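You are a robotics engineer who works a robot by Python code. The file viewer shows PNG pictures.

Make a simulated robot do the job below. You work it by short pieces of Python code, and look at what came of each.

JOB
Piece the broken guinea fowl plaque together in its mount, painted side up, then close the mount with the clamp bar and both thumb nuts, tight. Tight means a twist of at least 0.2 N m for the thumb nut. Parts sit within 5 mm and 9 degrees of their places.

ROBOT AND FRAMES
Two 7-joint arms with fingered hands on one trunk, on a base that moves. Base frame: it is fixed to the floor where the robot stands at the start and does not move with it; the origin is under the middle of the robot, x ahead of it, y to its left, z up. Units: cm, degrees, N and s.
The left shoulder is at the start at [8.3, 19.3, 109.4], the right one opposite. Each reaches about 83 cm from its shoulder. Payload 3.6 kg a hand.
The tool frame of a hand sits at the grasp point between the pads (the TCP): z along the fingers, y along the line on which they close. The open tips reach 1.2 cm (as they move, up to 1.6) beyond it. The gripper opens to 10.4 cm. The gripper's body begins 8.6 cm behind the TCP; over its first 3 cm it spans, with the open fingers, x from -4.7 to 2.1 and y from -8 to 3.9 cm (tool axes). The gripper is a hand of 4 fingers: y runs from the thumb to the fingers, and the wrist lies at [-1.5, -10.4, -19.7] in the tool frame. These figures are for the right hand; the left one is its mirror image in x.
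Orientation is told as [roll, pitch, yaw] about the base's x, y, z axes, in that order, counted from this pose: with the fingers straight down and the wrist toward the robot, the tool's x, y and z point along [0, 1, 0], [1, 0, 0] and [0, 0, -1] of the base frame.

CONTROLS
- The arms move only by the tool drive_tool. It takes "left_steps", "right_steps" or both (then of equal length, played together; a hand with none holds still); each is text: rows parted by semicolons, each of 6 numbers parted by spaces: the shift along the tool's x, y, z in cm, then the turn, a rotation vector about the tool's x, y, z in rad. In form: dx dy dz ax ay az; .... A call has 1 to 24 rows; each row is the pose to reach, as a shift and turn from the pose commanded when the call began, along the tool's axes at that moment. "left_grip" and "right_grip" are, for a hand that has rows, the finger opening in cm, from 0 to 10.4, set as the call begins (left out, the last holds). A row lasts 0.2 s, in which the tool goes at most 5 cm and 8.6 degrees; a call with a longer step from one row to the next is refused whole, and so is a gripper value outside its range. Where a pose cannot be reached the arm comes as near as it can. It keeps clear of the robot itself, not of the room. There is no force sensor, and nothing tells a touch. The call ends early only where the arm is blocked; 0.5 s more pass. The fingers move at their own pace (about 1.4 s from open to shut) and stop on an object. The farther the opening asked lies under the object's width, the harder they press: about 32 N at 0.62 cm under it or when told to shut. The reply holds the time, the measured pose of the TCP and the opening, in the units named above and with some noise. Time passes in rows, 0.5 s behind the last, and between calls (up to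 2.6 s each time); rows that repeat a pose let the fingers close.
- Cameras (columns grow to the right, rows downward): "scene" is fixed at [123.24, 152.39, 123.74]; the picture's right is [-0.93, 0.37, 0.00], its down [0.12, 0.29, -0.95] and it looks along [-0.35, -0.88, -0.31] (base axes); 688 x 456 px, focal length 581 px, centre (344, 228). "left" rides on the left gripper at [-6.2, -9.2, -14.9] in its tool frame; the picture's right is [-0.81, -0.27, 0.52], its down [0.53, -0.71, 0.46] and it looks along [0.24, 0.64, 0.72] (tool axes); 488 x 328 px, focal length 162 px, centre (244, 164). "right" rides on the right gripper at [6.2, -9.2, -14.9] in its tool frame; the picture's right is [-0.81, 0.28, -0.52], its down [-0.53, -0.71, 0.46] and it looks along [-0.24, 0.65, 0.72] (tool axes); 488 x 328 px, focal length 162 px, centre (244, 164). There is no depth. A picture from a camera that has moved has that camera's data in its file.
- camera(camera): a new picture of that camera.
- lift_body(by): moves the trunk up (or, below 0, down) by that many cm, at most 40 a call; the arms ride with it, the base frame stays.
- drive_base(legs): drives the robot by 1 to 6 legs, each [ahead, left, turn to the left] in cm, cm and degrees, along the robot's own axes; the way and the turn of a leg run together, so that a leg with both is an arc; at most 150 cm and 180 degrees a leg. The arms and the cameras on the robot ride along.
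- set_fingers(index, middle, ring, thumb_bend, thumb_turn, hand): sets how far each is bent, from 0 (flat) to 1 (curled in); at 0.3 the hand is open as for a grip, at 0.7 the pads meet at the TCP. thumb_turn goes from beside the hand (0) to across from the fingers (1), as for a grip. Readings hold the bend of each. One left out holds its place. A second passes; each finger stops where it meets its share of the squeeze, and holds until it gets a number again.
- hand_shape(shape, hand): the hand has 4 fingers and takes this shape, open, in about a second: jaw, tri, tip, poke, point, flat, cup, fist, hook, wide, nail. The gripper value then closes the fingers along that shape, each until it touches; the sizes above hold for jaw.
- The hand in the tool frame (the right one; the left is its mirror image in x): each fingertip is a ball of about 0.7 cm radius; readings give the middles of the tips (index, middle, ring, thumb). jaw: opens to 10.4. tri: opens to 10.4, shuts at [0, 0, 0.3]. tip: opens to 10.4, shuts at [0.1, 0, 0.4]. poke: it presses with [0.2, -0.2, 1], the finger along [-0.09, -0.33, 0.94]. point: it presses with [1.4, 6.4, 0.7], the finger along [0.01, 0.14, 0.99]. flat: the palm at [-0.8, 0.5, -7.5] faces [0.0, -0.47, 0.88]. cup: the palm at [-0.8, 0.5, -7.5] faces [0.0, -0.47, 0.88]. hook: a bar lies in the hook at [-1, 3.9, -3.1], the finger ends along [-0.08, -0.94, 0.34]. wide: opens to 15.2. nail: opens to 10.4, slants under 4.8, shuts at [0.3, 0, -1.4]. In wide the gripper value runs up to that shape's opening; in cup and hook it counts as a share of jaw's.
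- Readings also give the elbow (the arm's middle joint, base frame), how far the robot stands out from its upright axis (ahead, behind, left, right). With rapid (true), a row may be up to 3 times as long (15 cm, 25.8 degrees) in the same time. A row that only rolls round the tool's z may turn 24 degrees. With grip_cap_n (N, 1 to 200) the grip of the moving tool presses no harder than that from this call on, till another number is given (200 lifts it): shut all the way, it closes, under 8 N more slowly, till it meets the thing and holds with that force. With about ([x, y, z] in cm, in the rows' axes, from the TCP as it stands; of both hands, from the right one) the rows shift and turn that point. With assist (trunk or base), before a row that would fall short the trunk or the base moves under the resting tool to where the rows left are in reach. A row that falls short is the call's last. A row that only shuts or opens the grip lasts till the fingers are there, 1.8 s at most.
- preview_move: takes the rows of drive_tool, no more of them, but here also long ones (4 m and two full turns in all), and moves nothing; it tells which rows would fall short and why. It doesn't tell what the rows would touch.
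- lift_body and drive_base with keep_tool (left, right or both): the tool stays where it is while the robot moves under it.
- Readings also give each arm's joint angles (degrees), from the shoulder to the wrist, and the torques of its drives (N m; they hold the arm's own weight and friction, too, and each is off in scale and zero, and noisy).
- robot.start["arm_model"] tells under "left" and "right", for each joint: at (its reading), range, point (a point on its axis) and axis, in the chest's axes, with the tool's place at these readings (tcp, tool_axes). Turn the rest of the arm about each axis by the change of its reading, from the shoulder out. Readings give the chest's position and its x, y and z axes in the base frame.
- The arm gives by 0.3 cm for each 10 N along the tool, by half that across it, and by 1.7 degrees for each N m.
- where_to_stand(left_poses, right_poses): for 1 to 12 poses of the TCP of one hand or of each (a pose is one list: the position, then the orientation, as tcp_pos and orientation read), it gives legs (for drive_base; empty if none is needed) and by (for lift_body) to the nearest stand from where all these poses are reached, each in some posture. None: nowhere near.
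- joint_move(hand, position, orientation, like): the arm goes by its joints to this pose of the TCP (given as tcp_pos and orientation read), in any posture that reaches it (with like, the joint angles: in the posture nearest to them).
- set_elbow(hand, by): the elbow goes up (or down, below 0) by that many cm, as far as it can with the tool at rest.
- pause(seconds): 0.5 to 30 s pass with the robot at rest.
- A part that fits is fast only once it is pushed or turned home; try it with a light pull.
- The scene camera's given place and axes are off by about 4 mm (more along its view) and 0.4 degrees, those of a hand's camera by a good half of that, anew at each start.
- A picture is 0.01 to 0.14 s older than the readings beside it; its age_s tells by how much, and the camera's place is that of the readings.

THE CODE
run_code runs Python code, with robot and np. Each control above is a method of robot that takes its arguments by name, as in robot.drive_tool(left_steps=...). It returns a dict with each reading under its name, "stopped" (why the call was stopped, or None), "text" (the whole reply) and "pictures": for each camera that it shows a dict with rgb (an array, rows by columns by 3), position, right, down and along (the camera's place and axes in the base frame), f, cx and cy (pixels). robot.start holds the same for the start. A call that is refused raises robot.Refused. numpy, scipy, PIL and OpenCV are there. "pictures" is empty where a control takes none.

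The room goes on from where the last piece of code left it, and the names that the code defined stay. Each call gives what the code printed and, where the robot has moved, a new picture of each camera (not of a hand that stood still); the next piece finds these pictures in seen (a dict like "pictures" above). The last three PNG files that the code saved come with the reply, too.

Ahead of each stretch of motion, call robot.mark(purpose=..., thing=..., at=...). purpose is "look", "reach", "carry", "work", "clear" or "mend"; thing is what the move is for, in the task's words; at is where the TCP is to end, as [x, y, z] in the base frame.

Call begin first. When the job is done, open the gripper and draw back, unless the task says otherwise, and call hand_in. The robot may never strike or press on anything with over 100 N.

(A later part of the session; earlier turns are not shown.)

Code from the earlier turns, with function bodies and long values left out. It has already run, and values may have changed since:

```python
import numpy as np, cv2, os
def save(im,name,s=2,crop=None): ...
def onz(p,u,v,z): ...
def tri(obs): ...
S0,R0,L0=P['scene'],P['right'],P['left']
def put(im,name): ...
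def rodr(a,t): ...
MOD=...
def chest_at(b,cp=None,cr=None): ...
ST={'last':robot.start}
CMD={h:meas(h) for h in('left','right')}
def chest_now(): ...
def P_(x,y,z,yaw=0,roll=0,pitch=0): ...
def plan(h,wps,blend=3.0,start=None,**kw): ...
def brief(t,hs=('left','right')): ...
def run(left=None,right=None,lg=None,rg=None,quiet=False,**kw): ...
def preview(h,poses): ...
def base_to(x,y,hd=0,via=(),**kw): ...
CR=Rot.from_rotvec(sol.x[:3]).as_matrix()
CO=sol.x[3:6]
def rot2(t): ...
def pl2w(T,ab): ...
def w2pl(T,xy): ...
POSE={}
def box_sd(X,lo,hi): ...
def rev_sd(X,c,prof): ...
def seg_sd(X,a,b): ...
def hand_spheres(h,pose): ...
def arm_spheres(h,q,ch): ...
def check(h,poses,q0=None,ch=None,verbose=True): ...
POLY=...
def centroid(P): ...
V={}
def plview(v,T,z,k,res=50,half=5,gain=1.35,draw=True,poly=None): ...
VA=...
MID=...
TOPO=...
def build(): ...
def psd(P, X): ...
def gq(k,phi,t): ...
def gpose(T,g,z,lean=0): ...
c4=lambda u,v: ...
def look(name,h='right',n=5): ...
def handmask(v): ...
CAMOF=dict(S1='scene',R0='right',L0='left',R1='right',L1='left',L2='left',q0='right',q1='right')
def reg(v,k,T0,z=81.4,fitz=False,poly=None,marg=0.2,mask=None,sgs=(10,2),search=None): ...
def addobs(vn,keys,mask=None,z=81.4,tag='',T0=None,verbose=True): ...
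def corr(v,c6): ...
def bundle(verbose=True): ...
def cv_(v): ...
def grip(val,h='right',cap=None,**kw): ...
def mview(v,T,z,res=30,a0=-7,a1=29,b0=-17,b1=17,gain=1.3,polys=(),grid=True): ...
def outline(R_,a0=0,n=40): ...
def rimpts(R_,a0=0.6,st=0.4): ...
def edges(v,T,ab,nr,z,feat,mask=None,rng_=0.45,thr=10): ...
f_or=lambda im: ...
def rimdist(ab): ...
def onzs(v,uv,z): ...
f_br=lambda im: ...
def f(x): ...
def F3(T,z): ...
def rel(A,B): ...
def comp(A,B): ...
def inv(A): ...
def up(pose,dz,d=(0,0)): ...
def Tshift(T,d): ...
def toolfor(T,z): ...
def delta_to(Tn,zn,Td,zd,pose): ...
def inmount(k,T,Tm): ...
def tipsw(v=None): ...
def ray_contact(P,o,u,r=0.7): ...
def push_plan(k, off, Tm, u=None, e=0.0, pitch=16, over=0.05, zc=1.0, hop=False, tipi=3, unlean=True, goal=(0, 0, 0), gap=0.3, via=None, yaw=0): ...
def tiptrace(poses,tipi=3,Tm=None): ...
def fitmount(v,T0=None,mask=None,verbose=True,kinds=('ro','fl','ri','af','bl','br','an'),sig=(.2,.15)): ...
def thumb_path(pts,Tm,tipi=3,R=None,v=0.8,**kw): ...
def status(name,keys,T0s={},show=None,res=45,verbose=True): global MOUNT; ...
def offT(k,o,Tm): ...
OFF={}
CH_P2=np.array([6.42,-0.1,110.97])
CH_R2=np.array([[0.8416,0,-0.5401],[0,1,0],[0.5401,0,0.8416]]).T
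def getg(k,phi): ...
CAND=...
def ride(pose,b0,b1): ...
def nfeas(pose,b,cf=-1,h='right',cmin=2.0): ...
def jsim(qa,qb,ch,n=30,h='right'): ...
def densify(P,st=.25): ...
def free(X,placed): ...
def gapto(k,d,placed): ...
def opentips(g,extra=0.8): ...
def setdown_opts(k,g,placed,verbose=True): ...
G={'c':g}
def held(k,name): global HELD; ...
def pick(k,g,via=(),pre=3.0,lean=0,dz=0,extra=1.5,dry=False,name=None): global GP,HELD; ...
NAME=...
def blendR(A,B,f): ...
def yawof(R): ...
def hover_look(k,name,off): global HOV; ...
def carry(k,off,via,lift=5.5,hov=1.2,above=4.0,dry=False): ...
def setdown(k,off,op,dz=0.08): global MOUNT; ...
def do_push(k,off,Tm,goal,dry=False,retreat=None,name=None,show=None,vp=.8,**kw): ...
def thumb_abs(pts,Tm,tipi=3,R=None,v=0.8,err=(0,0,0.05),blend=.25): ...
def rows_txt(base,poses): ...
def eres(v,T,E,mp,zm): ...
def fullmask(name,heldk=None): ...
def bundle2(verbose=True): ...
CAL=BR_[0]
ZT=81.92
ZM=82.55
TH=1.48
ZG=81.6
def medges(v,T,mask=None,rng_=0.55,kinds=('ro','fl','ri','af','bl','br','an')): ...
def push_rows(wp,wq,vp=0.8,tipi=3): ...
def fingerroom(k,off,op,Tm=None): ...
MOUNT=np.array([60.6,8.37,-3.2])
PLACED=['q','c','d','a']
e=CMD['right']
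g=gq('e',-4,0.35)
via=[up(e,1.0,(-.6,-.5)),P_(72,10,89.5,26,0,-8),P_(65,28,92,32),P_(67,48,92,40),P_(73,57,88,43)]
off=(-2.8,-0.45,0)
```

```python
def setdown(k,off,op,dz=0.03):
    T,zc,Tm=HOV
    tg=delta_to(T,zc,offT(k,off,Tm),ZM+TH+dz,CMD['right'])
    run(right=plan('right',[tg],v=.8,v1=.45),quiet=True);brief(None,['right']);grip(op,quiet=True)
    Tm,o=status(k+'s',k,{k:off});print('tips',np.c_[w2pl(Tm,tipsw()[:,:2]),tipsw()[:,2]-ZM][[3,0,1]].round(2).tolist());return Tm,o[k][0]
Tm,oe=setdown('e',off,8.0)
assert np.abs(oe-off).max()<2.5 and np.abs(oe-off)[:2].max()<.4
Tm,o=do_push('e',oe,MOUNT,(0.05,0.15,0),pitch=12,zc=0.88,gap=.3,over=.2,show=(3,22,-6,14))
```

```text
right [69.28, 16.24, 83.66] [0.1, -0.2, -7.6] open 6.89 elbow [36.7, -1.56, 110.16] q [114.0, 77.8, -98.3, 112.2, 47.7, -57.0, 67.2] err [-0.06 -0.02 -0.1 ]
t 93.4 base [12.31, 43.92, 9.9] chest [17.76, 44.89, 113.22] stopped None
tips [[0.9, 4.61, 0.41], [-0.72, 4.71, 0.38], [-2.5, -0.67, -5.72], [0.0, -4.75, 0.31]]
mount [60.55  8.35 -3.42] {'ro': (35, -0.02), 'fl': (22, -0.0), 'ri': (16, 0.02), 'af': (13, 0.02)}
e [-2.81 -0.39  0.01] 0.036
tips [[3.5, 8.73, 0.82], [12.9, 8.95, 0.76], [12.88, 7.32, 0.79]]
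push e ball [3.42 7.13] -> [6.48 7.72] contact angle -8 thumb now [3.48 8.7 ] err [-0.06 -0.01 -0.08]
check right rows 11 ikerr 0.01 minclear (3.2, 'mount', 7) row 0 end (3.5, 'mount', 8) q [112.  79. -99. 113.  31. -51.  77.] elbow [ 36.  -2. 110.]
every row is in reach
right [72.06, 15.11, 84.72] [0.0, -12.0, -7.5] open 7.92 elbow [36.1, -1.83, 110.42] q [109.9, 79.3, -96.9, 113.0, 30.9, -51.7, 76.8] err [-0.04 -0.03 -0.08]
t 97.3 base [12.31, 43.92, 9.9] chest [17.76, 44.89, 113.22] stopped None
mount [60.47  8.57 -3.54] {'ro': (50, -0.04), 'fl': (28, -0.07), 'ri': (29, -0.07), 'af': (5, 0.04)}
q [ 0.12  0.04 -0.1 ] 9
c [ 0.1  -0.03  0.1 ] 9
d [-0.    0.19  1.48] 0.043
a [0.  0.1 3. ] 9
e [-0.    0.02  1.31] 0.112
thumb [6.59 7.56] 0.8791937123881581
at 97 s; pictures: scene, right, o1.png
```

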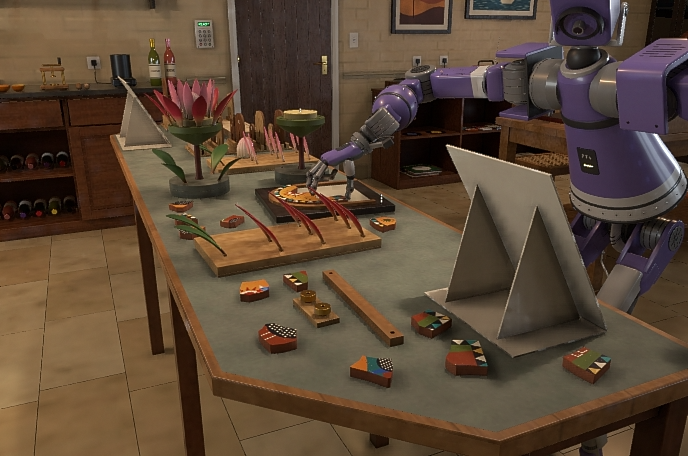

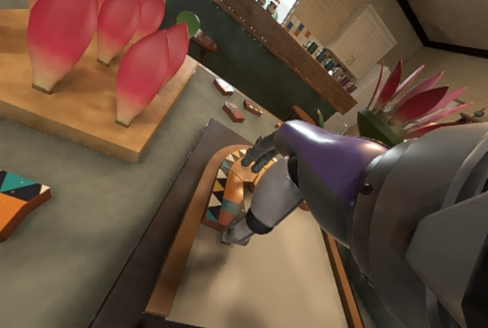

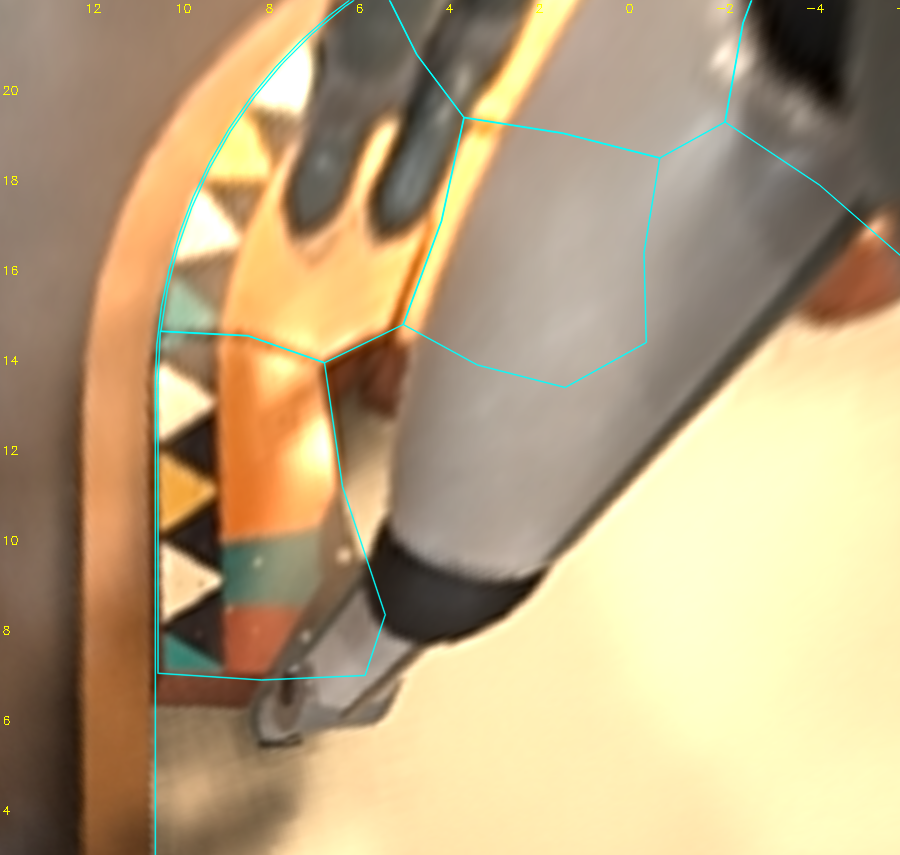

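```python
PLACED=['q','c','d','a','e'];OFF['e']=np.array([.05,.05,.8]);OFF['d']=np.array([.07,.12,.6])
def setchest():
    global CH_P2,CH_R2
    cp,cr=chest_now();b=ST['last']['robot x, y, heading'];Rz=rodr(np.array([0,0,1.]),np.radians(b[2]));CH_P2=Rz.T@(cp-[b[0],b[1],0]);CH_R2=Rz.T@cr;print(CH_P2,np.degrees(np.arcsin(-CH_R2[2,0])))
setchest()
def stands(k,phis,S,top=6,off=(-2.5,0),lean=0,show=True):
    out={}
    for phi in phis:
        g=getg(k,phi);pk=gpose(POSE[k],g,ZG,lean);pc=gpose(Tshift(MOUNT,off),g,83.7,lean)
        out[phi]={b:(nfeas(pk,b),nfeas(pc,b)) for b in S}
        best=sorted(out[phi].items(),key=lambda a:(-min(a[1]),-a[1][0]))[:top]
        if show: print(k,phi,round(g['cost']),'pick',round(yawof(pk[1])),'place',round(yawof(pc[1])),[(b,n) for b,n in best if n[0]>0])
    return out
SF=[(x,y,hd) for x in(32,36,40,44) for y in(36,42,48,54,60,66) for hd in(-20,-10,0,10,20,30)]
FS={k:stands(k,CAND[k],SF) for k in 'gombnpf'}
```

```text
[  5.54   0.02 113.22] 31.32554393483147
g -30 12 pick -9 place -33 [((32, 66, 0), (24, 30)), ((32, 60, 0), (21, 28)), ((36, 66, -10), (21, 28)), ((32, 48, 10), (20, 25)), ((32, 54, 10), (17, 25)), ((36, 54, 0), (15, 25))]
g 54 18 pick 75 place 51 []
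g -114 20 pick -93 place -117 [((32, 60, 30), (24, 19)), ((36, 60, 20), (14, 17)), ((32, 66, 30), (12, 27)), ((36, 54, 30), (12, 15)), ((36, 66, 20), (11, 21)), ((40, 60, 10), (10, 17))]
g 150 8 pick 171 place 147 [((44, 48, 30), (19, 13)), ((44, 66, 30), (14, 13)), ((44, 54, 30), (12, 14)), ((44, 60, 20), (11, 12)), ((44, 60, 30), (10, 12)), ((44, 66, 20), (10, 12))]
o -156 6 pick -111 place -159 []
o -90 13 pick -45 place -93 []
o -18 31 pick 27 place -21 []
o 30 23 pick 75 place 27 []
o 90 15 pick 135 place 87 []
m -138 24 pick 126 place -141 []
m -30 8 pick -126 place -33 []
m 60 24 pick -36 place 57 []
m 150 8 pick 54 place 147 []
b 6 13 pick 93 place 3 [((40, 66, 0), (20, 30)), ((44, 66, 0), (20, 26)), ((36, 60, 10), (19, 23)), ((40, 60, 10), (19, 22)), ((40, 66, 10), (19, 29)), ((40, 66, 20), (19, 33))]
b -168 11 pick -81 place -171 [((36, 36, 20), (10, 14)), ((32, 36, 10), (10, 8)), ((32, 36, 20), (8, 16)), ((32, 42, 10), (8, 15)), ((36, 42, 0), (9, 7)), ((44, 36, 10), (6, 6))]
b -96 22 pick -9 place -99 [((32, 66, -20), (9, 40)), ((32, 42, -20), (15, 7)), ((32, 36, -20), (10, 7)), ((36, 36, -20), (7, 6)), ((32, 36, -10), (10, 5))]
b 84 23 pick 171 place 81 [((36, 66, 20), (19, 0)), ((32, 60, 30), (18, 0)), ((36, 60, 30), (18, 0)), ((32, 66, 30), (17, 0)), ((32, 66, 20), (16, 0)), ((40, 66, 20), (16, 0))]
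n -96 13 pick -166 place -99 []
n 0 15 pick -70 place -3 [((40, 66, 20), (46, 24)), ((44, 66, 0), (46, 24)), ((44, 66, 30), (25, 24)), ((40, 66, 30), (35, 23)), ((44, 66, 20), (26, 23)), ((44, 66, 10), (31, 21))]
n 96 13 pick 26 place 93 [((32, 36, 20), (47, 0)), ((32, 42, 30), (47, 0)), ((36, 36, 0), (47, 0)), ((36, 36, 10), (47, 0)), ((36, 42, 10), (47, 0)), ((40, 42, 0), (47, 0))]
n 174 10 pick 104 place 171 [((44, 36, 20), (30, 0)), ((44, 36, 30), (22, 0))]
p -114 7 pick 39 place -117 [((40, 66, 0), (45, 23)), ((36, 60, 0), (45, 22)), ((32, 60, 20), (45, 21)), ((44, 66, -10), (45, 21)), ((40, 66, 10), (46, 20)), ((36, 66, 20), (45, 20))]
p -12 12 pick 141 place -15 [((44, 48, 20), (13, 11)), ((44, 54, 30), (12, 11)), ((40, 48, 20), (9, 13)), ((44, 54, 20), (9, 12)), ((40, 48, 30), (8, 11)), ((44, 54, 10), (8, 13))]
p 66 7 pick -141 place 63 [((36, 42, 20), (20, 15)), ((40, 48, 10), (19, 15)), ((40, 48, 20), (16, 15)), ((32, 36, 30), (20, 14)), ((36, 48, 20), (20, 14)), ((36, 48, 30), (17, 14))]
p 168 12 pick -39 place 165 [((32, 54, -10), (18, 17)), ((32, 42, 30), (23, 16)), ((40, 66, 30), (23, 16)), ((32, 36, 30), (16, 17)), ((32, 48, 0), (16, 16)), ((32, 66, 20), (27, 15))]
f -96 14 pick 93 place -99 []
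f -12 21 pick 177 place -15 [((36, 66, 30), (13, 15)), ((40, 66, 30), (13, 13)), ((36, 60, 30), (12, 14)), ((40, 54, 20), (12, 12)), ((40, 60, 30), (12, 13)), ((44, 54, 10), (12, 13))]
f 90 13 pick -81 place 87 [((32, 54, 10), (13, 13)), ((32, 48, 20), (11, 14)), ((32, 42, 30), (10, 14)), ((32, 60, 10), (10, 10)), ((32, 66, 0), (13, 9)), ((32, 48, 30), (9, 13))]
f 168 21 pick -3 place 165 [((32, 54, 0), (15, 15)), ((32, 60, -10), (19, 14)), ((36, 66, -10), (15, 14)), ((40, 66, -20), (15, 14)), ((32, 36, 20), (14, 15)), ((36, 60, -10), (14, 15))]
at 97 s; pictures: none, as the robot has not moved
```

```python
save(V['q0']['rgb'],'r0.png',5,(205,0,400,165))
save(np.clip(V['cq']['rgb']*1.4,0,255).astype(np.uint8),'l0.png',5,(170,0,365,165))
save(np.clip(V['dp']['rgb']*1.4,0,255).astype(np.uint8),'s1.png',5,(0,0,260,130))
```

```text
at 97 s; pictures: r0.png, l0.png, s1.png
```

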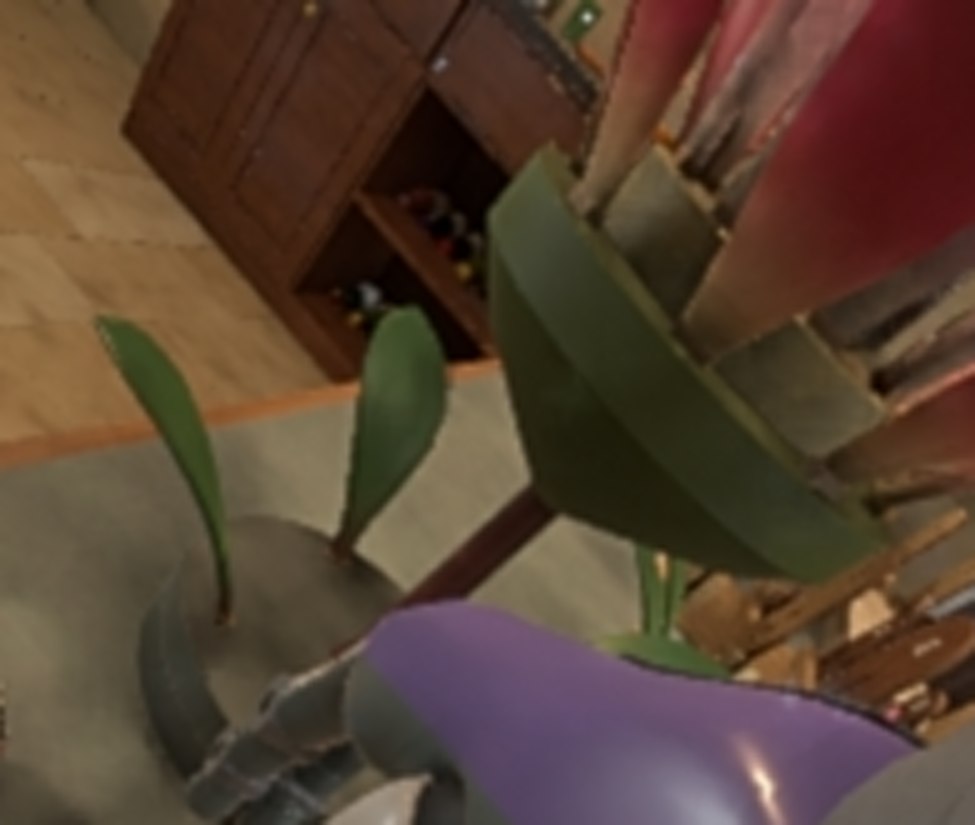

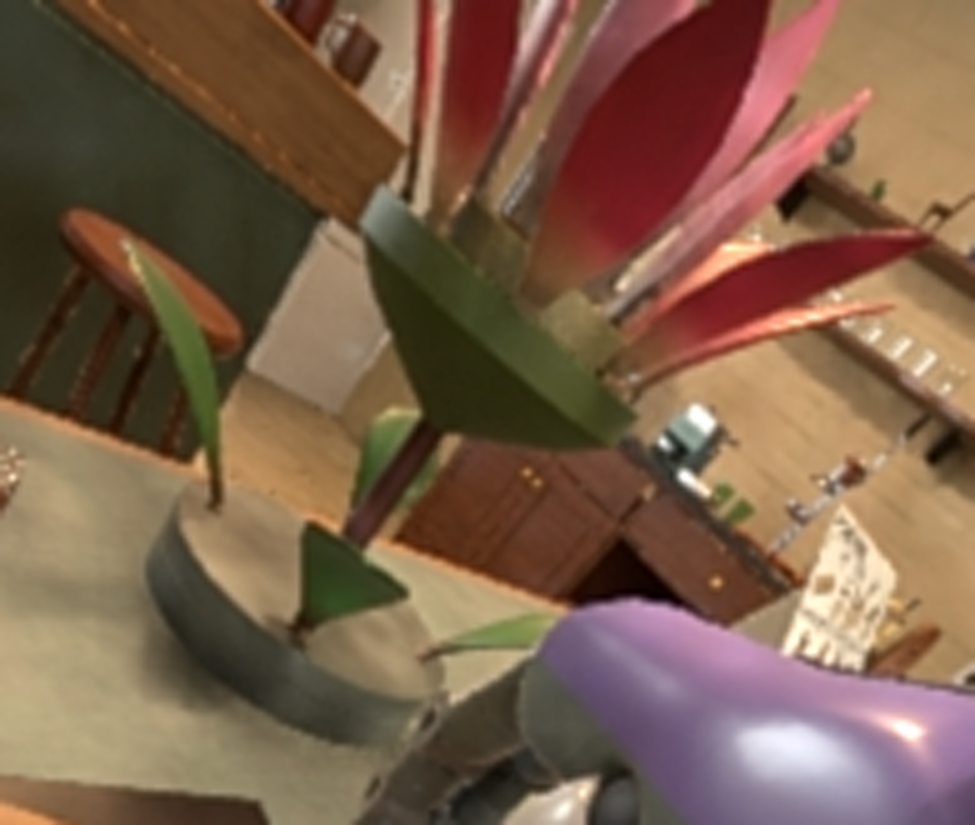

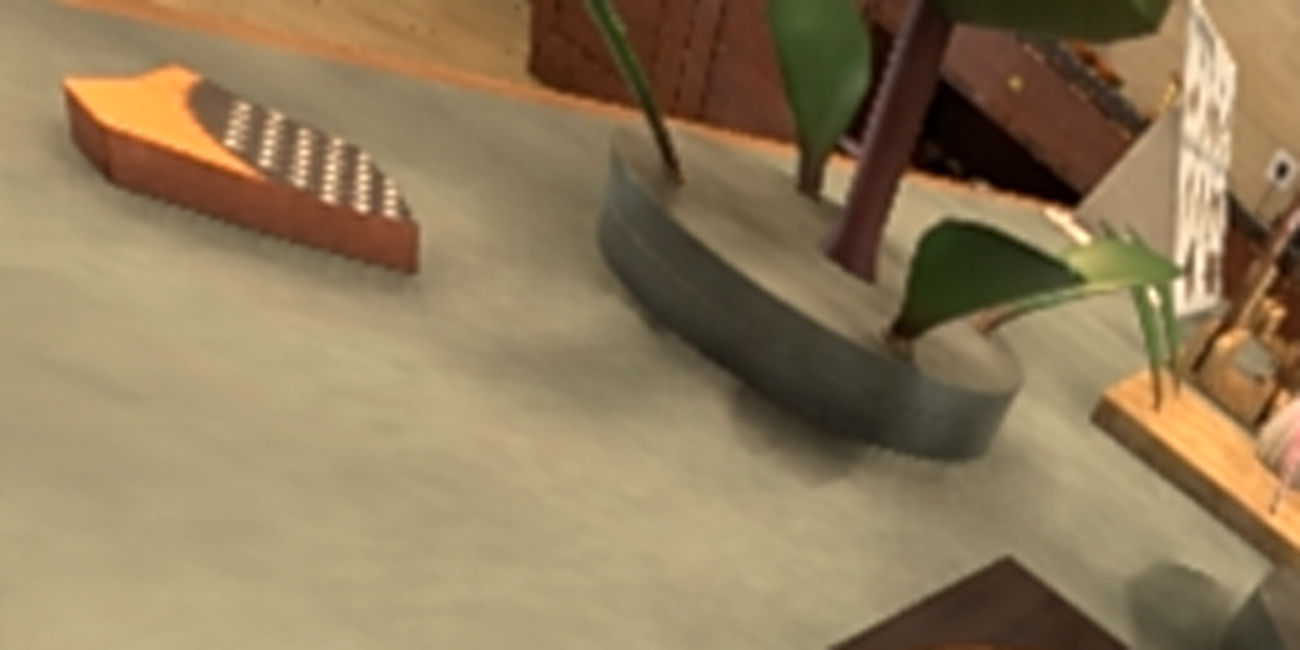

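```python
q0c=cv_(V['q0']);cqc=cv_(V['cq']);dpc=cv_(V['dp'])
print('leaf1 tip',tri([(q0c,205+97/5,318/5),(cqc,170+125/5,240/5),(corr(R0,CAL['right']),200+428/7,15+385/7)]))
print('leaf1 root',tri([(q0c,205+226/5,622/5),(cqc,170+214/5,508/5),(dpc,678/5,182/5)]))
print('leaf1 mid',tri([(q0c,205+180/5,430/5),(cqc,170+192/5,365/5)]))
print('leaf2 root',tri([(cqc,170+298/5,640/5),(dpc,900/5,345/5)]),'tip',tri([(cqc,170+360/5,560/5),(dpc,1180/5,270/5)]))
ROOTS=[(76.5,29.7),(75.9,36.3),(75.3,43),(86,30.6),(85.3,37.2),(84.6,43.8),(94.8,37.8),(94.2,44.5)]
def flat_sd(X,path,widths,side):
    # thin blade: polyline with half-widths along 'side'
    best=np.full(X.shape[:-1],1e9);side=np.array(side,float)
    for (a,b,w) in zip(path[:-1],path[1:],widths):
        a=np.array(a,float);b=np.array(b,float);lat=np.clip((X-a)@side,-w,w)
        best=np.minimum(best,seg_sd(X-lat[...,None]*side,a,b))
    return best-0.3
def obst(X):
    o={}
    o['table']=box_sd(X,[50,-120,74],[116,108,80.4])
    o['mount']=box_sd(X,[55.5,-7,80],[88.5,23,84.0])
    o['A']=rev_sd(X,np.array([68.6,-19]),[(8.5,80),(8.5,84.3),(1,84.4),(1,94),(7.6,98),(7.6,99.9),(5.2,100),(5.2,102.3),(0,103.3)])
    o['B']=np.minimum.reduce([rev_sd(X,np.array([100.6,-17.8]),[(8.5,80),(8.5,84.3),(1,84.4),(1,94),(7.6,98),(7.6,100),(12.9,109.5),(7,113),(0,113.1)]),
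        flat_sd(X,[(105.1,-12.8,84),(107.3,-10.4,88.6),(109.3,-8.3,90.6),(111.3,-6.1,91.7)],[1.5,1.9,1.2],(.73,-.68,0)),flat_sd(X,[(95.6,-13.3,84),(93.2,-11.1,88.6),(91.1,-9.1,90.6),(88.9,-7.1,91.7)],[1.5,1.9,1.2],(.68,.73,0))])
    L=[box_sd(X,[72,26.8,80],[90,46.5,82.4]),box_sd(X,[90,28.3,80],[109.6,48,82.4])]
    for x,y in ROOTS: L.append(flat_sd(X,[(x,y,82),(x+2.2,y+.15,87),(x+6.8,y+.5,91.7)],[2.2,2.3],(0,1,0)))
    for x,y in[(105.5,35.3),(104.7,43.2)]: L.append(flat_sd(X,[(x,y,82),(x+3.5,y+.25,87),(x+9.8,y+.7,89.9)],[1.6,2],(0,1,0)))
    o['petals']=np.minimum.reduce(L)
    Lc=(X-CO)@CR
    o['card']=np.minimum(box_sd(Lc,[0,0,-0.5],[24,30.3,0]),np.maximum(box_sd(X,[56,74,80],[73.8,91,101]),Lc[...,2]))
    o['card']=np.minimum(o['card'],box_sd(X,[56,69.4,80],[74.6,93.8,80.8]))
    return o
HS=np.array([[0.1,1.9,-8.8,2.1],[-2.7,1.9,-8.8,2.1],[-1.3,-1,-10.3,3.3],[-1.3,-4.5,-11.5,3.5],[-1.5,-7,-15,4.0],[-1.5,-10.4,-19.7,4.8],[-1.5,-12.3,-22.3,4.3],[6.2,-9.2,-14.9,2.4],[3,-8,-14,2],[0.9,5.3,-4,1.2],[-1.2,5.3,-4,1.2],[-3.3,3.8,-4.5,1.6],[0.6,3.8,-6.8,1.4],[0,-4,-5.5,1.7],[0,-4.7,-2.3,1.1]])
for k,phis in[('o',[-90,-156,-78,-102,-144,-168]),('m',CAND['m'])]:
    for phi in phis:
        for lean in(0,12,-12):
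            H=hand_spheres('right',gpose(POSE[k],getg(k,phi),ZG,lean));o_=obst(H[:,:3]);print(k,phi,round(getg(k,phi)['cost']),lean,[(n,round((o_[n]-H[:,3]).min(),1),int((o_[n]-H[:,3]).argmin())) for n in('B','petals')],end=' | ')
        print()
```

```text
leaf1 tip (array([111.06,  -6.  ,  92.13]), [array([-0.5,  0.8]), array([ 0.2, -0.4]), array([0.1, 0. ])])
leaf1 root (array([104.85, -12.4 ,  84.52]), [array([-0.6,  0.3]), array([ 0.3, -0.1]), array([ 0.3, -0.1])])
leaf1 mid (array([109.91, -10.88,  89.01]), [array([-0.8,  0.7]), array([ 0.6, -0.3])])
leaf2 root (array([ 95.59, -13.24,  84.21]), [array([ 0.3, -0.9]), array([0. , 1.3])]) tip (array([85.33, -2.66, 94.09]), [array([ 1., -3.]), array([-0.5,  3.5])])
o -90 13 0 [('B', np.float64(-0.1), 1), ('petals', np.float64(21.2), 7)] | o -90 13 12 [('B', np.float64(0.1), 1), ('petals', np.float64(18.6), 7)] | o -90 13 -12 [('B', np.float64(-0.5), 1), ('petals', np.float64(22.3), 7)] | 
o -156 6 0 [('B', np.float64(1.4), 12), ('petals', np.float64(22.2), 5)] | o -156 6 12 [('B', np.float64(0.1), 0), ('petals', np.float64(23.6), 5)] | o -156 6 -12 [('B', np.float64(2.1), 12), ('petals', np.float64(19.6), 5)] | 
o -78 22 0 [('B', np.float64(-0.4), 1), ('petals', np.float64(20.7), 7)] | o -78 22 12 [('B', np.float64(0.2), 1), ('petals', np.float64(18.6), 7)] | o -78 22 -12 [('B', np.float64(-1.0), 1), ('petals', np.float64(22.5), 7)] | 
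o -102 23 0 [('B', np.float64(0.3), 1), ('petals', np.float64(20.6), 6)] | o -102 23 12 [('B', np.float64(0.3), 1), ('petals', np.float64(18.8), 7)] | o -102 23 -12 [('B', np.float64(0.5), 1), ('petals', np.float64(21.5), 5)] | 
o -144 16 0 [('B', np.float64(1.1), 0), ('petals', np.float64(21.6), 5)] | o -144 16 12 [('B', np.float64(0.1), 0), ('petals', np.float64(22.5), 5)] | o -144 16 -12 [('B', np.float64(1.6), 12), ('petals', np.float64(18.7), 5)] | 
o -168 19 0 [('B', np.float64(2.0), 12), ('petals', np.float64(22.7), 5)] | o -168 19 12 [('B', np.float64(0.6), 0), ('petals', np.float64(24.3), 4)] | o -168 19 -12 [('B', np.float64(3.2), 12), ('petals', np.float64(20.4), 5)] | 
m -138 24 0 [('B', np.float64(13.4), 7), ('petals', np.float64(2.7), 10)] | m -138 24 12 [('B', np.float64(11.7), 7), ('petals', np.float64(3.1), 10)] | m -138 24 -12 [('B', np.float64(15.5), 7), ('petals', np.float64(1.8), 11)] | 
m -30 8 0 [('B', np.float64(21.7), 9), ('petals', np.float64(2.7), 14)] | m -30 8 12 [('B', np.float64(21.2), 9), ('petals', np.float64(3.1), 14)] | m -30 8 -12 [('B', np.float64(22.2), 9), ('petals', np.float64(2.3), 14)] | 
m 60 24 0 [('B', np.float64(20.5), 11), ('petals', np.float64(3.4), 14)] | m 60 24 12 [('B', np.float64(21.1), 11), ('petals', np.float64(3.0), 14)] | m 60 24 -12 [('B', np.float64(19.7), 1), ('petals', np.float64(3.8), 14)] | 
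m 150 8 0 [('B', np.float64(12.3), 6), ('petals', np.float64(2.9), 9)] | m 150 8 12 [('B', np.float64(14.9), 6), ('petals', np.float64(2.2), 9)] | m 150 8 -12 [('B', np.float64(10.7), 6), ('petals', np.float64(3.5), 9)] |
at 97 s; pictures: none, as the robot has not moved
```

```python
va=cv_(V['ag']);bT=np.array([12.31,43.92,9.9])
for nm,uv,z in[('toe R',(100,200),0),('toe R2',(75,203),0),('heel R',(52,186),2),('toe L',(129,168),0),('kneeR',(88,160),42),('kneeL',(133,118),42)]: print(nm,w2pl(bT,onz(va,*uv,z)[:2]))
save(np.clip(V['ag']['rgb']*1.6,0,255).astype(np.uint8),'s1.png',5,(0,0,200,220))
def sep(k,phi,SP_,SL_,lean=0,off=(-2.3,-1.5),cmin=1.8,top=5,g=None):
    g=g or getg(k,phi);pk=gpose(POSE[k],g,ZG,lean);pc=gpose(Tshift(MOUNT,off),g,83.7,lean)
    A={b:nfeas(pk,b,cmin=cmin) for b in SP_};B={b:nfeas(pc,b) for b in SL_}
    pairs=sorted([(np.hypot(a[0]-b[0],a[1]-b[1])+.5*abs(a[2]-b[2])-.4*min(A[a],B[b],20),a,b,A[a],B[b]) for a in A if A[a]>=6 for b in B if B[b]>=8])
    print(k,phi,'pick',round(yawof(pk[1])),'place',round(yawof(pc[1])),[p[1:] for p in pairs[:top]]);return A,B
S1_=[(x,y,hd) for x in(32,36,40,44) for y in(34,40,46,54,60) for hd in(-20,-10,0,10,20,30)];S2_=[(x,y,hd) for x in(20,26,32,36,40,44) for y in(34,40,46,54,60) for hd in(-20,-10,0,10,20,30)]
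sep('o',-162,S1_,S2_,-12);
for phi in(60,150,-30,-138): sep('m',phi,S1_,S2_)
```

```text
toe R [ 7.75 -9.95]
toe R2 [  1.03 -14.65]
heel R [ -9.18 -12.07]
toe L [7.99 9.87]
kneeR [  9.97 -10.32]
kneeL [9.34 9.98]
o -162 pick -117 place -165 [((44, 54, 30), (44, 54, 30), 31, 12), ((40, 46, 30), (40, 46, 30), 34, 11), ((44, 54, 20), (44, 54, 20), 36, 11), ((40, 46, 30), (36, 46, 30), 34, 12), ((44, 46, 30), (40, 46, 30), 28, 11)]
m 60 pick -36 place 57 [((32, 54, 10), (32, 54, 10), 47, 20), ((32, 60, 20), (32, 60, 20), 37, 20), ((36, 54, 0), (36, 54, 0), 32, 20), ((36, 60, 0), (36, 60, 0), 47, 23), ((36, 60, 10), (36, 60, 10), 31, 21)]
m 150 pick 54 place 147 [((36, 40, 10), (36, 40, 10), 45, 18), ((40, 40, 10), (40, 40, 10), 42, 18), ((44, 40, 10), (44, 40, 10), 22, 18), ((36, 40, 20), (36, 40, 20), 46, 17), ((36, 40, 30), (36, 40, 30), 37, 17)]
m -30 pick -126 place -33 [((44, 60, 20), (44, 60, 20), 37, 18), ((40, 54, 30), (40, 54, 30), 45, 17), ((44, 60, 30), (44, 60, 30), 22, 17), ((44, 54, 20), (44, 54, 20), 24, 16), ((44, 54, 30), (44, 54, 30), 19, 15)]
m -138 pick 126 place -141 [((44, 40, 30), (44, 46, 30), 22, 11), ((44, 40, 30), (40, 46, 30), 22, 12), ((44, 40, 30), (36, 40, 30), 22, 11), ((44, 34, 30), (36, 40, 30), 22, 11), ((44, 40, 30), (32, 40, 30), 22, 15)]
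at 97 s; pictures: s1.png
```

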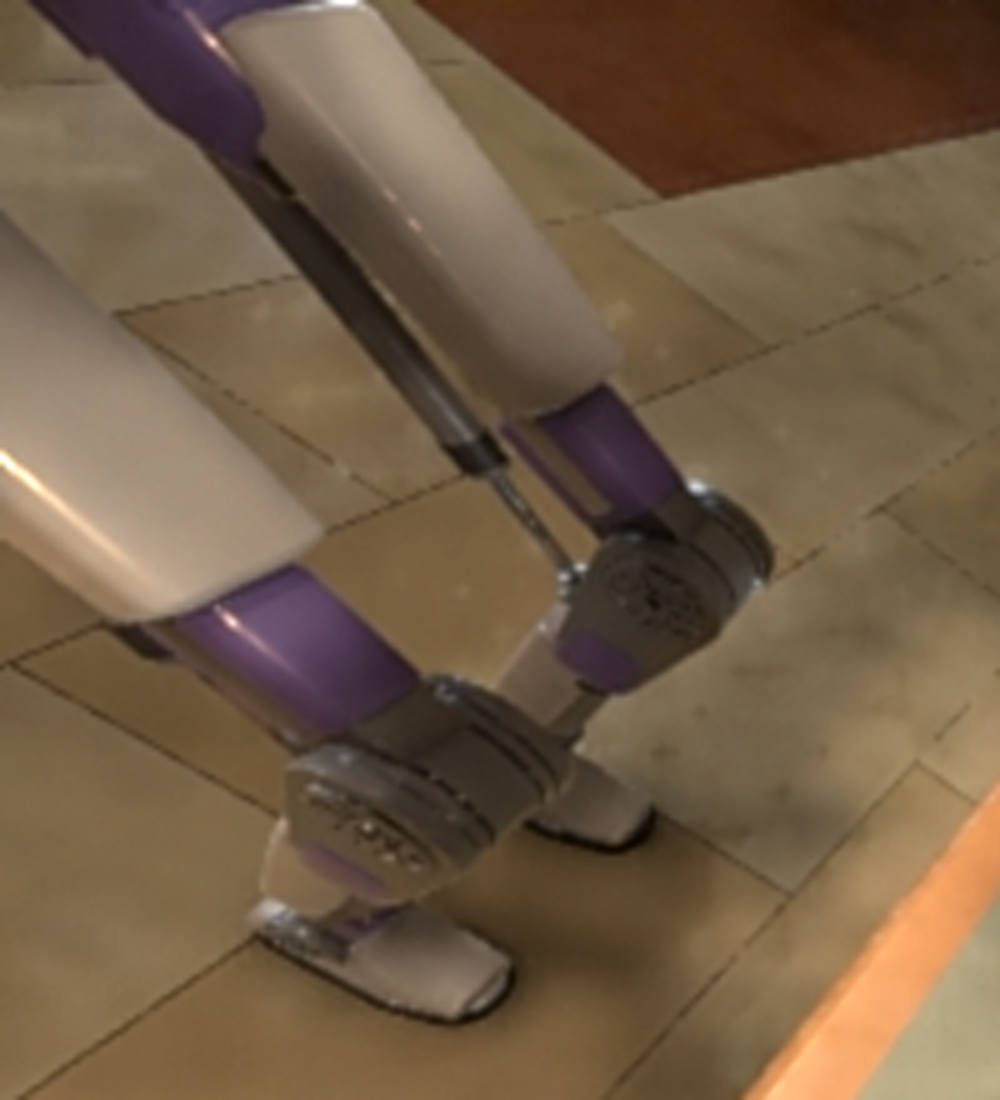

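```python
JOB={'g':[(-30,0),(-114,0),(150,0)],'o':[(-162,-12)],'m':[(60,0),(150,0),(-30,0)],'b':[(6,0)],'n':[(0,0)],'p':[(-114,0),(66,0),(168,0)]}
res=[]
for b in [(x,y,hd) for x in(36,39,42,45) for y in(46,50,54,58,62,66) for hd in(5,12,20,28,35)]:
    r_={}
    for k,L in JOB.items():
        r_[k]=max((min(nfeas(gpose(POSE[k],getg(k,phi),ZG,ln),b,cmin=1.8),nfeas(gpose(Tshift(MOUNT,[-2.5,-.5]),getg(k,phi),83.7,ln),b)),phi) for phi,ln in L)
    res.append((min(r_[k][0] for k in'gomb'),sum(x[0] for x in r_.values()),b,r_))
res.sort(key=lambda a:(-a[0],-a[1]))
for r_ in res[:14]: print(r_)
```

```text
(0, 88, (42, 66, 12), {'g': (10, -30), 'o': (0, -162), 'm': (17, 60), 'b': (18, 6), 'n': (23, 0), 'p': (20, -114)})
(0, 87, (42, 66, 20), {'g': (9, -30), 'o': (0, -162), 'm': (15, 60), 'b': (18, 6), 'n': (25, 0), 'p': (20, -114)})
(0, 87, (45, 66, 20), {'g': (9, 150), 'o': (0, -162), 'm': (18, -30), 'b': (18, 6), 'n': (23, 0), 'p': (19, -114)})
(0, 86, (45, 66, 5), {'g': (11, -30), 'o': (0, -162), 'm': (14, 60), 'b': (19, 6), 'n': (22, 0), 'p': (20, -114)})
(0, 86, (45, 66, 28), {'g': (12, 150), 'o': (0, -162), 'm': (17, -30), 'b': (16, 6), 'n': (23, 0), 'p': (18, -114)})
(0, 84, (39, 62, 12), {'g': (11, -30), 'o': (0, -162), 'm': (15, 60), 'b': (18, 6), 'n': (21, 0), 'p': (19, -114)})
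(0, 83, (45, 62, 20), {'g': (11, 150), 'o': (0, -162), 'm': (18, -30), 'b': (17, 6), 'n': (18, 0), 'p': (19, -114)})
(0, 82, (39, 66, 28), {'g': (9, -30), 'o': (0, -162), 'm': (14, 60), 'b': (16, 6), 'n': (23, 0), 'p': (20, -114)})
(0, 82, (39, 66, 35), {'g': (9, -30), 'o': (0, -162), 'm': (15, 60), 'b': (15, 6), 'n': (25, 0), 'p': (18, -114)})
(0, 82, (42, 62, 5), {'g': (12, -30), 'o': (0, -162), 'm': (12, 60), 'b': (19, 6), 'n': (22, 0), 'p': (17, -114)})
(0, 80, (45, 66, 12), {'g': (10, -30), 'o': (0, -162), 'm': (10, 60), 'b': (18, 6), 'n': (22, 0), 'p': (20, -114)})
(0, 79, (42, 66, 28), {'g': (9, 150), 'o': (0, -162), 'm': (12, 60), 'b': (16, 6), 'n': (24, 0), 'p': (18, -114)})
(0, 78, (36, 66, 12), {'g': (25, -114), 'o': (0, -162), 'm': (21, 60), 'b': (18, 6), 'n': (0, 0), 'p': (14, 168)})
(0, 78, (42, 62, 12), {'g': (11, -30), 'o': (0, -162), 'm': (11, 60), 'b': (19, 6), 'n': (20, 0), 'p': (17, -114)})
at 97 s; pictures: none, as the robot has not moved
```

```python
def simseq(segs,b,q0=None,start=None,h='right'):
    ch=chest_at(b,CH_P2,CH_R2);q=np.array(ST['last'][h+'_joint angles'] if q0 is None else q0,float);cur=start
    for nm,wps in segs:
        pl=plan(h,wps,start=cur,blend=2.5);print('%-8s'%nm,end='');Q,E,cl=check(h,pl,q,ch);q=Q[-1];cur=pl[-1]
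        m=MOD[h]['rng'];mg=np.minimum(Q-m[:,0],m[:,1]-Q).min(0);print('         margins',mg.round(),'min elbow z',min(round(arm_spheres(h,x,ch)[1][2]) for x in Q),'min|q6|',np.abs(Q[:,5]).min().round())
    return q,cur
def pk_(k,g,lean=0): gp=gpose(POSE[k],g,ZG,lean);return [up(gp,4),gp]
def pc_(k,g,off,lean=0): pc=gpose(Tshift(MOUNT,off),g,83.7,lean);return [up(pc,4),pc]
b0=ST['last']['robot x, y, heading'];e=CMD['right']
A=P_(69,21,99,-4,0,0);pl0=plan('right',[up(e,1,(-.7,0)),up(e,6,(-2,1)),A],blend=2);Qa,E,cl=check('right',pl0)
gg=gq('g',-30,0);gb=gq('b',6,0)
for phi in(-24,-30,-36):
    for t_ in(-.6,-.3,0,.3):
        g=gq('g',phi,t_);print(phi,t_,round(g['cost']),g['ang'],round(g['w'],2),g['tips'].round(1).tolist())
setdown_opts('g',gg,PLACED)
for BF in[(36,60,8),(34,60,5),(38,64,8)]:
    print(BF,ride(A,b0,BF)[0])
    simseq([('pick g',[P_(100,55,96,-8)]+pk_('g',gg)),('place g',[up(pk_('g',gg)[1],15,(-3,-2)),P_(82,22,98,-25)]+pc_('g',gg,(-2.7,-.8))),('pick b',[P_(72,8,90,-10),P_(66,26,90,70)]+pk_('b',gb)),('place b',[up(pk_('b',gb)[1],7),P_(68,10,90,25)]+pc_('b',gb,(-3,.4)))],BF,Qa[-1],ride(A,b0,BF))
```

```text
check right rows 6 ikerr 0.0 minclear (2.8, 'mount', 14) row 0 end (14.3, 'petals', 9) q [128.  74. -85. 116.  66. -79.  57.] elbow [ 39.  -1. 114.]
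-24 -0.6 21 [ -3. -10. -17.] 4.78 [[12.7, -2.1], [18.9, -3.9], [17.8, -5.4]]
-24 -0.3 20 [ -3. -10. -17.] 4.84 [[12.9, -1.9], [19.1, -3.7], [18.0, -5.1]]
-24 0 19 [ -3. -10. -17.] 4.9 [[13.0, -1.6], [19.3, -3.4], [18.2, -4.9]]
-24 0.3 20 [ -3. -10. -17.] 4.95 [[13.1, -1.3], [19.4, -3.2], [18.4, -4.7]]
-30 -0.6 16 [  3.  -4. -11.] 4.72 [[12.9, -1.8], [18.7, -4.2], [17.6, -5.6]]
-30 -0.3 15 [  3.  -4. -11.] 4.78 [[13.0, -1.6], [18.9, -3.9], [17.8, -5.4]]
-30 0 14 [  3.  -4. -11.] 4.83 [[13.1, -1.3], [19.1, -3.7], [18.0, -5.1]]
-30 0.3 15 [  3.  -4. -11.] 4.89 [[13.3, -1.0], [19.2, -3.4], [18.2, -4.9]]
-36 -0.6 18 [ 9.  2. -5.] 4.73 [[13.0, -1.6], [18.6, -4.5], [17.4, -5.8]]
-36 -0.3 15 [ 9.  2. -5.] 4.78 [[13.2, -1.3], [18.7, -4.2], [17.6, -5.6]]
-36 0 14 [ 9.  2. -5.] 4.84 [[13.3, -1.0], [18.9, -4.0], [17.8, -5.4]]
-36 0.3 15 [ 9.  2. -5.] 4.9 [[13.4, -0.7], [19.1, -3.7], [18.0, -5.1]]
g -30 open 5.8 (dir,s,gap@1,contact angle,thumb room,centre a) [(0.0, 4.2, -0.02, -27.0, 2.6, 11.7), (5.0, 3.6, 0.06, -32.0, 2.9, 12.3), (10.0, 3.6, 0.15, -37.0, 3.3, 12.4), (15.0, 4.0, 0.23, -42.0, 3.8, 12.0), (20.0, 4.6, 0.32, -20.0, 4.2, 11.6), (25.0, 4.9, 0.4, 8.0, 3.9, 11.5), (30.0, 5.1, 0.32, 38.0, 3.5, 11.5), (35.0, 5.2, 0.24, 37.0, 3.1, 11.6), (40.0, 5.4, 0.16, 32.0, 2.6, 11.8)]
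(36, 60, 8) [91.9  35.21 99.  ]
pick g  check right rows 10 ikerr 0.0 minclear (2.4, 'table', 14) row 9 end (2.4, 'table', 14) q [112.  25. -95.  77.  46. -70.  81.] elbow [ 76.  35. 107.]
         margins [ 42.  48.  52.  29. 100.  32.  91.] min elbow z 107 min|q6| 70.0
place g check right rows 20 ikerr 0.0 minclear (0.9, 'mount', 14) row 19 end (0.9, 'mount', 14) q [ 125.  121. -108.  110.   57.  -47.   44.] elbow [ 36.  12. 110.]
         margins [ 41.  25.  39.  16. 100.  27.  92.] min elbow z 108 min|q6| 47.0
pick b  check right rows 19 ikerr 0.0 minclear (2.0, 'mount', 14) row 0 end (2.4, 'table', 14) q [ 125.  110. -117.  130.  112.  -60.  -78.] elbow [ 42.  11. 110.]
         margins [42. 17. 30. 12. 46. 44. 94.] min elbow z 110 min|q6| 46.0
place b check right rows 16 ikerr 0.0 minclear (0.9, 'mount', 14) row 15 end (0.9, 'mount', 14) q [ 129.  122. -108.   89.  108.  -47.  -37.] elbow [ 36.  12. 109.]
         margins [41. 17. 34. 11. 46. 43. 97.] min elbow z 109 min|q6| 47.0
(34, 60, 5) [88.53 32.32 99.  ]
pick g  check right rows 11 ikerr 0.0 minclear (2.4, 'table', 14) row 10 end (2.4, 'table', 14) q [112.  18. -94.  66.  48. -66.  75.] elbow [ 73.  37. 107.]
         margins [42. 41. 53. 29. 99. 34. 97.] min elbow z 107 min|q6| 66.0
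place g check right rows 20 ikerr 0.0 minclear (0.9, 'mount', 14) row 19 end (0.9, 'mount', 14) q [ 121.  112. -106.  108.   57.  -46.   49.] elbow [ 36.  11. 111.]
         margins [ 42.  34.  41.  21. 101.  29.  95.] min elbow z 108 min|q6| 46.0
pick b  check right rows 19 ikerr 0.0 minclear (2.0, 'mount', 14) row 0 end (2.4, 'table', 14) q [ 121.  100. -113.  126.  114.  -57.  -77.] elbow [ 43.  10. 111.]
         margins [44. 26. 34. 16. 46. 47. 95.] min elbow z 111 min|q6| 46.0
place b check right rows 16 ikerr 0.0 minclear (0.9, 'mount', 14) row 15 end (0.9, 'mount', 14) q [ 126.  114. -108.   88.  110.  -43.  -35.] elbow [ 35.  11. 111.]
         margins [43. 25. 37. 15. 45. 46. 97.] min elbow z 110 min|q6| 43.0
(38, 64, 8) [93.9  39.21 99.  ]
pick g  check right rows 9 ikerr 0.0 minclear (2.4, 'table', 14) row 8 end (2.4, 'table', 14) q [111.  34. -95.  87.  45. -71.  82.] elbow [ 77.  35. 107.]
         margins [ 42.  57.  52.  29. 100.  32.  90.] min elbow z 107 min|q6| 71.0
place g check right rows 20 ikerr 0.0 minclear (0.9, 'mount', 14) row 19 end (0.9, 'mount', 14) q [ 128.  124. -108.  104.   65.  -45.   31.] elbow [ 37.  17. 109.]
         margins [41. 22. 39. 16. 96. 28. 90.] min elbow z 108 min|q6| 45.0
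pick b  check right rows 19 ikerr 0.0 minclear (2.0, 'mount', 14) row 0 end (2.4, 'table', 14) q [ 131.  118. -119.  127.  112.  -70.  -85.] elbow [ 40.  16. 109.]
         margins [38. 15. 28. 16. 46. 36. 87.] min elbow z 108 min|q6| 45.0
place b check right rows 16 ikerr 0.0 minclear (0.9, 'mount', 14) row 15 end (0.9, 'mount', 14) q [ 136.  122. -109.   79.  110.  -54.  -47.] elbow [ 38.  16. 108.]
         margins [34. 16. 33. 14. 46. 34. 90.] min elbow z 108 min|q6| 54.0
at 97 s; pictures: none, as the robot has not moved
```

```python
robot.mark(purpose='clear',thing=NAME['e'],at=A[0].round(1).tolist())
print(preview('right',pl0).split('\n')[0]);run(right=pl0,rg=6.4)
gg=gq('g',-32,0);G['g']=gg;gp=gpose(POSE['g'],gg,ZG)
robot.mark(purpose='reach',thing=NAME['g'],at=gp[0].round(1).tolist())
base_to(34,60,5);setchest()
pl=plan('right',[P_(99,54,96,-9),up(gp,6.5)],blend=4);check('right',pl);pv=preview('right',pl).split('\n')[0];print(pv);assert 'every' in pv
run(right=pl)
def relook(name,keys,show=True,search=None):
    v=look(name);CAMOF[name]='right';vc=cv_(v);hm=handmask(v);ims=[]
    for k in keys:
        old=np.r_[pl2w(POSE[k],centroid(POLY[k])),POSE[k][2]];T,x,c=reg(vc,k,POSE[k],z=ZT,mask=hm,search=search);print(k,x,round(c,3),'change',x[:3]-old)
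        if c<.25: POSE[k]=T
        ims.append(plview(vc,T,ZT,k,55,4.5,1.5))
    if show: put(np.hstack(ims),'o1.png')
relook('g0','gfh')
```

```text
every row is in reach
right [68.81, 20.75, 98.9] [0.2, 0.0, -4.1] open 6.34 elbow [38.96, -0.56, 113.16] q [124.7, 74.1, -81.6, 116.1, 65.4, -79.1, 56.8] err [-0.19 -0.25 -0.1 ]
t 99.1 base [12.31, 43.92, 9.9] chest [17.76, 44.89, 113.22] stopped None
left [63.85, 105.18, 122.2] [0.0, -0.4, 5.2] open 10.35 elbow [39.1, 110.63, 117.01] q [10.3, 94.0, 82.8, 104.1, 98.1, -113.1, 19.8] err [0. 0. 0.]
right [88.39, 31.79, 98.97] [0.3, 0.0, -9.2] open 6.34 elbow [56.62, 13.12, 113.26] q [124.7, 74.1, -81.6, 116.2, 65.3, -79.1, 56.9] err [0. 0. 0.]
t 101.5 base [33.67, 59.84, 4.9] chest [39.56, 60.44, 113.29] stopped None
[  5.92   0.09 113.29] 31.312130242763473
check right rows 10 ikerr 0.0 minclear (5.7, 'petals', 11) row 7 end (6.9, 'petals', 11) q [116.  18. -89.  69.  50. -74.  73.] elbow [ 74.  37. 109.]
every row is in reach
right [102.86, 58.51, 88.09] [-0.2, 0.1, -11.2] open 6.34 elbow [73.51, 36.93, 109.38] q [115.1, 17.9, -88.6, 68.9, 49.7, -74.6, 72.6] err [ 0.07 -0.01 -0.01]
t 104.0 base [33.69, 59.85, 4.9] chest [39.59, 60.33, 113.59] stopped None
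g [103.08  58.54  19.95  81.92] 0.02 change [ 0.22  0.03 -0.79]
f [  94.58   57.55 -171.07   81.92] 0.015 change [0.25 0.01 0.19]
h [ 103.66   76.69 -160.49   81.92] 0.053 change [ 0.22 -0.08 -0.1 ]
at 104 s; pictures: scene, right, left, o1.png
```

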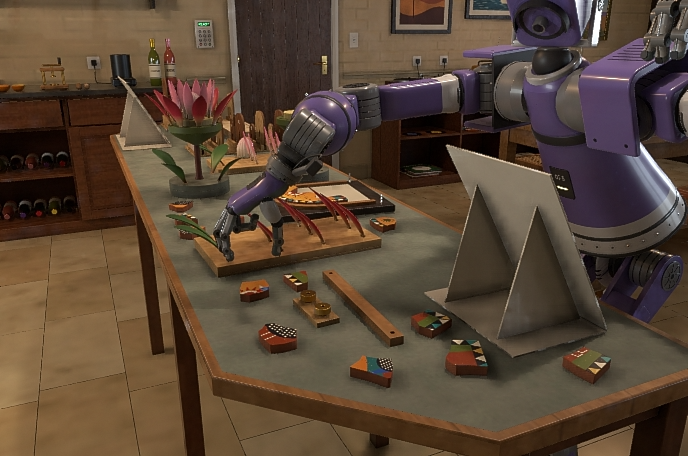

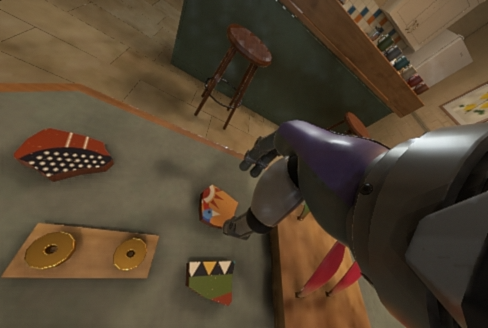

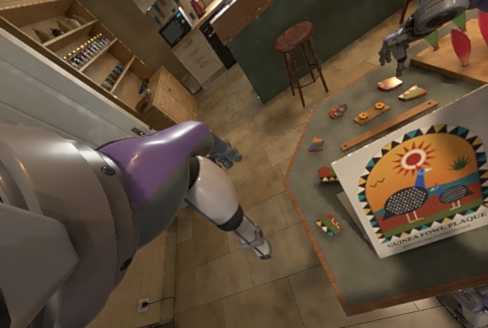

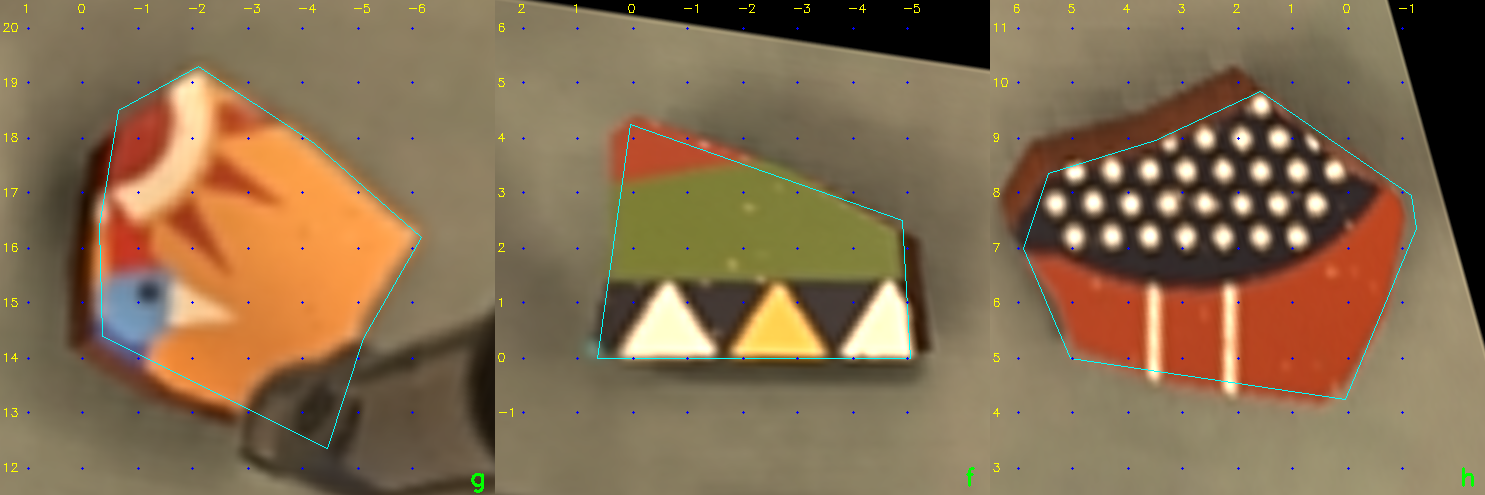

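```python
VA.update(hpf=(4.4,-.05),hlf=(4.2,.45),lf=(0,.68),omh=(9.9,1.55),mih=(8.05,-1.05),ihp=(7.35,-1.15))
MID.update({('hlf','lf'):(2.1,.4),('hjl','hlf'):(4.5,2.7),('agm','gbim'):(13.2,-2.3),('ihp','inp'):(6.7,-3.6),('npk','pkf'):(3.8,-5.85),('hpf','pkf'):(3.55,-2.5),('ihp','hpf'):(5.9,-.7)})
TOPO.update(h='oeh omh mih ihp hpf hlf hjl ehj',p='ihp inp npk pkf hpf',l='hjl hlf lf jl',f='hlf hpf pkf fk lf');build()
gg=gq('g',-32,0);print(gg['ang'])
T=pick('g',gg)
off=(-3.2,-0.2,0);fingerroom('g',off,5.4)
c0=CMD['right']
carry('g',off,[(100,54,96.5,-14),(84,24,97.5,-28),(77,10,92,-34)],lift=8,dry=True);
```

```text
[ 0. -2. -9.]
check right rows 4 ikerr 0.01 minclear (2.4, 'table', 14) row 3 end (2.4, 'table', 14) q [109.  16. -91.  64.  45. -69.  76.] elbow [ 73.  38. 106.]
every row is in reach open 6.6
right [103.05, 58.77, 81.5] [-0.2, 0.1, -12.0] open 6.7 elbow [73.49, 38.02, 105.87] q [110.3, 15.9, -91.9, 64.8, 46.1, -69.0, 76.1] err [ 0.11  0.22 -0.1 ]
t 105.2 base [33.69, 59.85, 4.9] chest [39.61, 60.41, 113.16] stopped None
tips [[0.82, 2.85, 0.42], [-0.96, 2.82, 0.38], [-2.56, -0.65, -5.97], [0.01, -3.12, 0.3]]
in hand [102.8   58.65  20.55  81.92] 0.21 moved [-0.23  0.12] 0.6 opening 4.44 tips z [0.72 0.58 0.63]
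right [103.05, 58.74, 81.45] [-0.3, 0.2, -12.0] open 4.44 elbow [73.49, 38.02, 105.87] q [110.2, 15.9, -91.8, 64.8, 46.0, -68.9, 76.0] err [ 0.11  0.19 -0.15]
t 106.9 base [33.69, 59.85, 4.9] chest [39.61, 60.41, 113.17] stopped None
finger room [3.71 0.6  0.37] [[9.9, -1.2], [16.3, -4.2], [15.4, -5.7]] shard gap 0.36
check right rows 20 ikerr 0.0 minclear (2.0, 'mount', 14) row 19 end (2.0, 'mount', 14) q [ 116.  112. -101.  111.   56.  -49.   54.] elbow [ 36.  11. 112.]
every row is in reach set-down [73.33  4.56 83.56] -12 -> -36
at 107 s; pictures: scene, right, t.png
```

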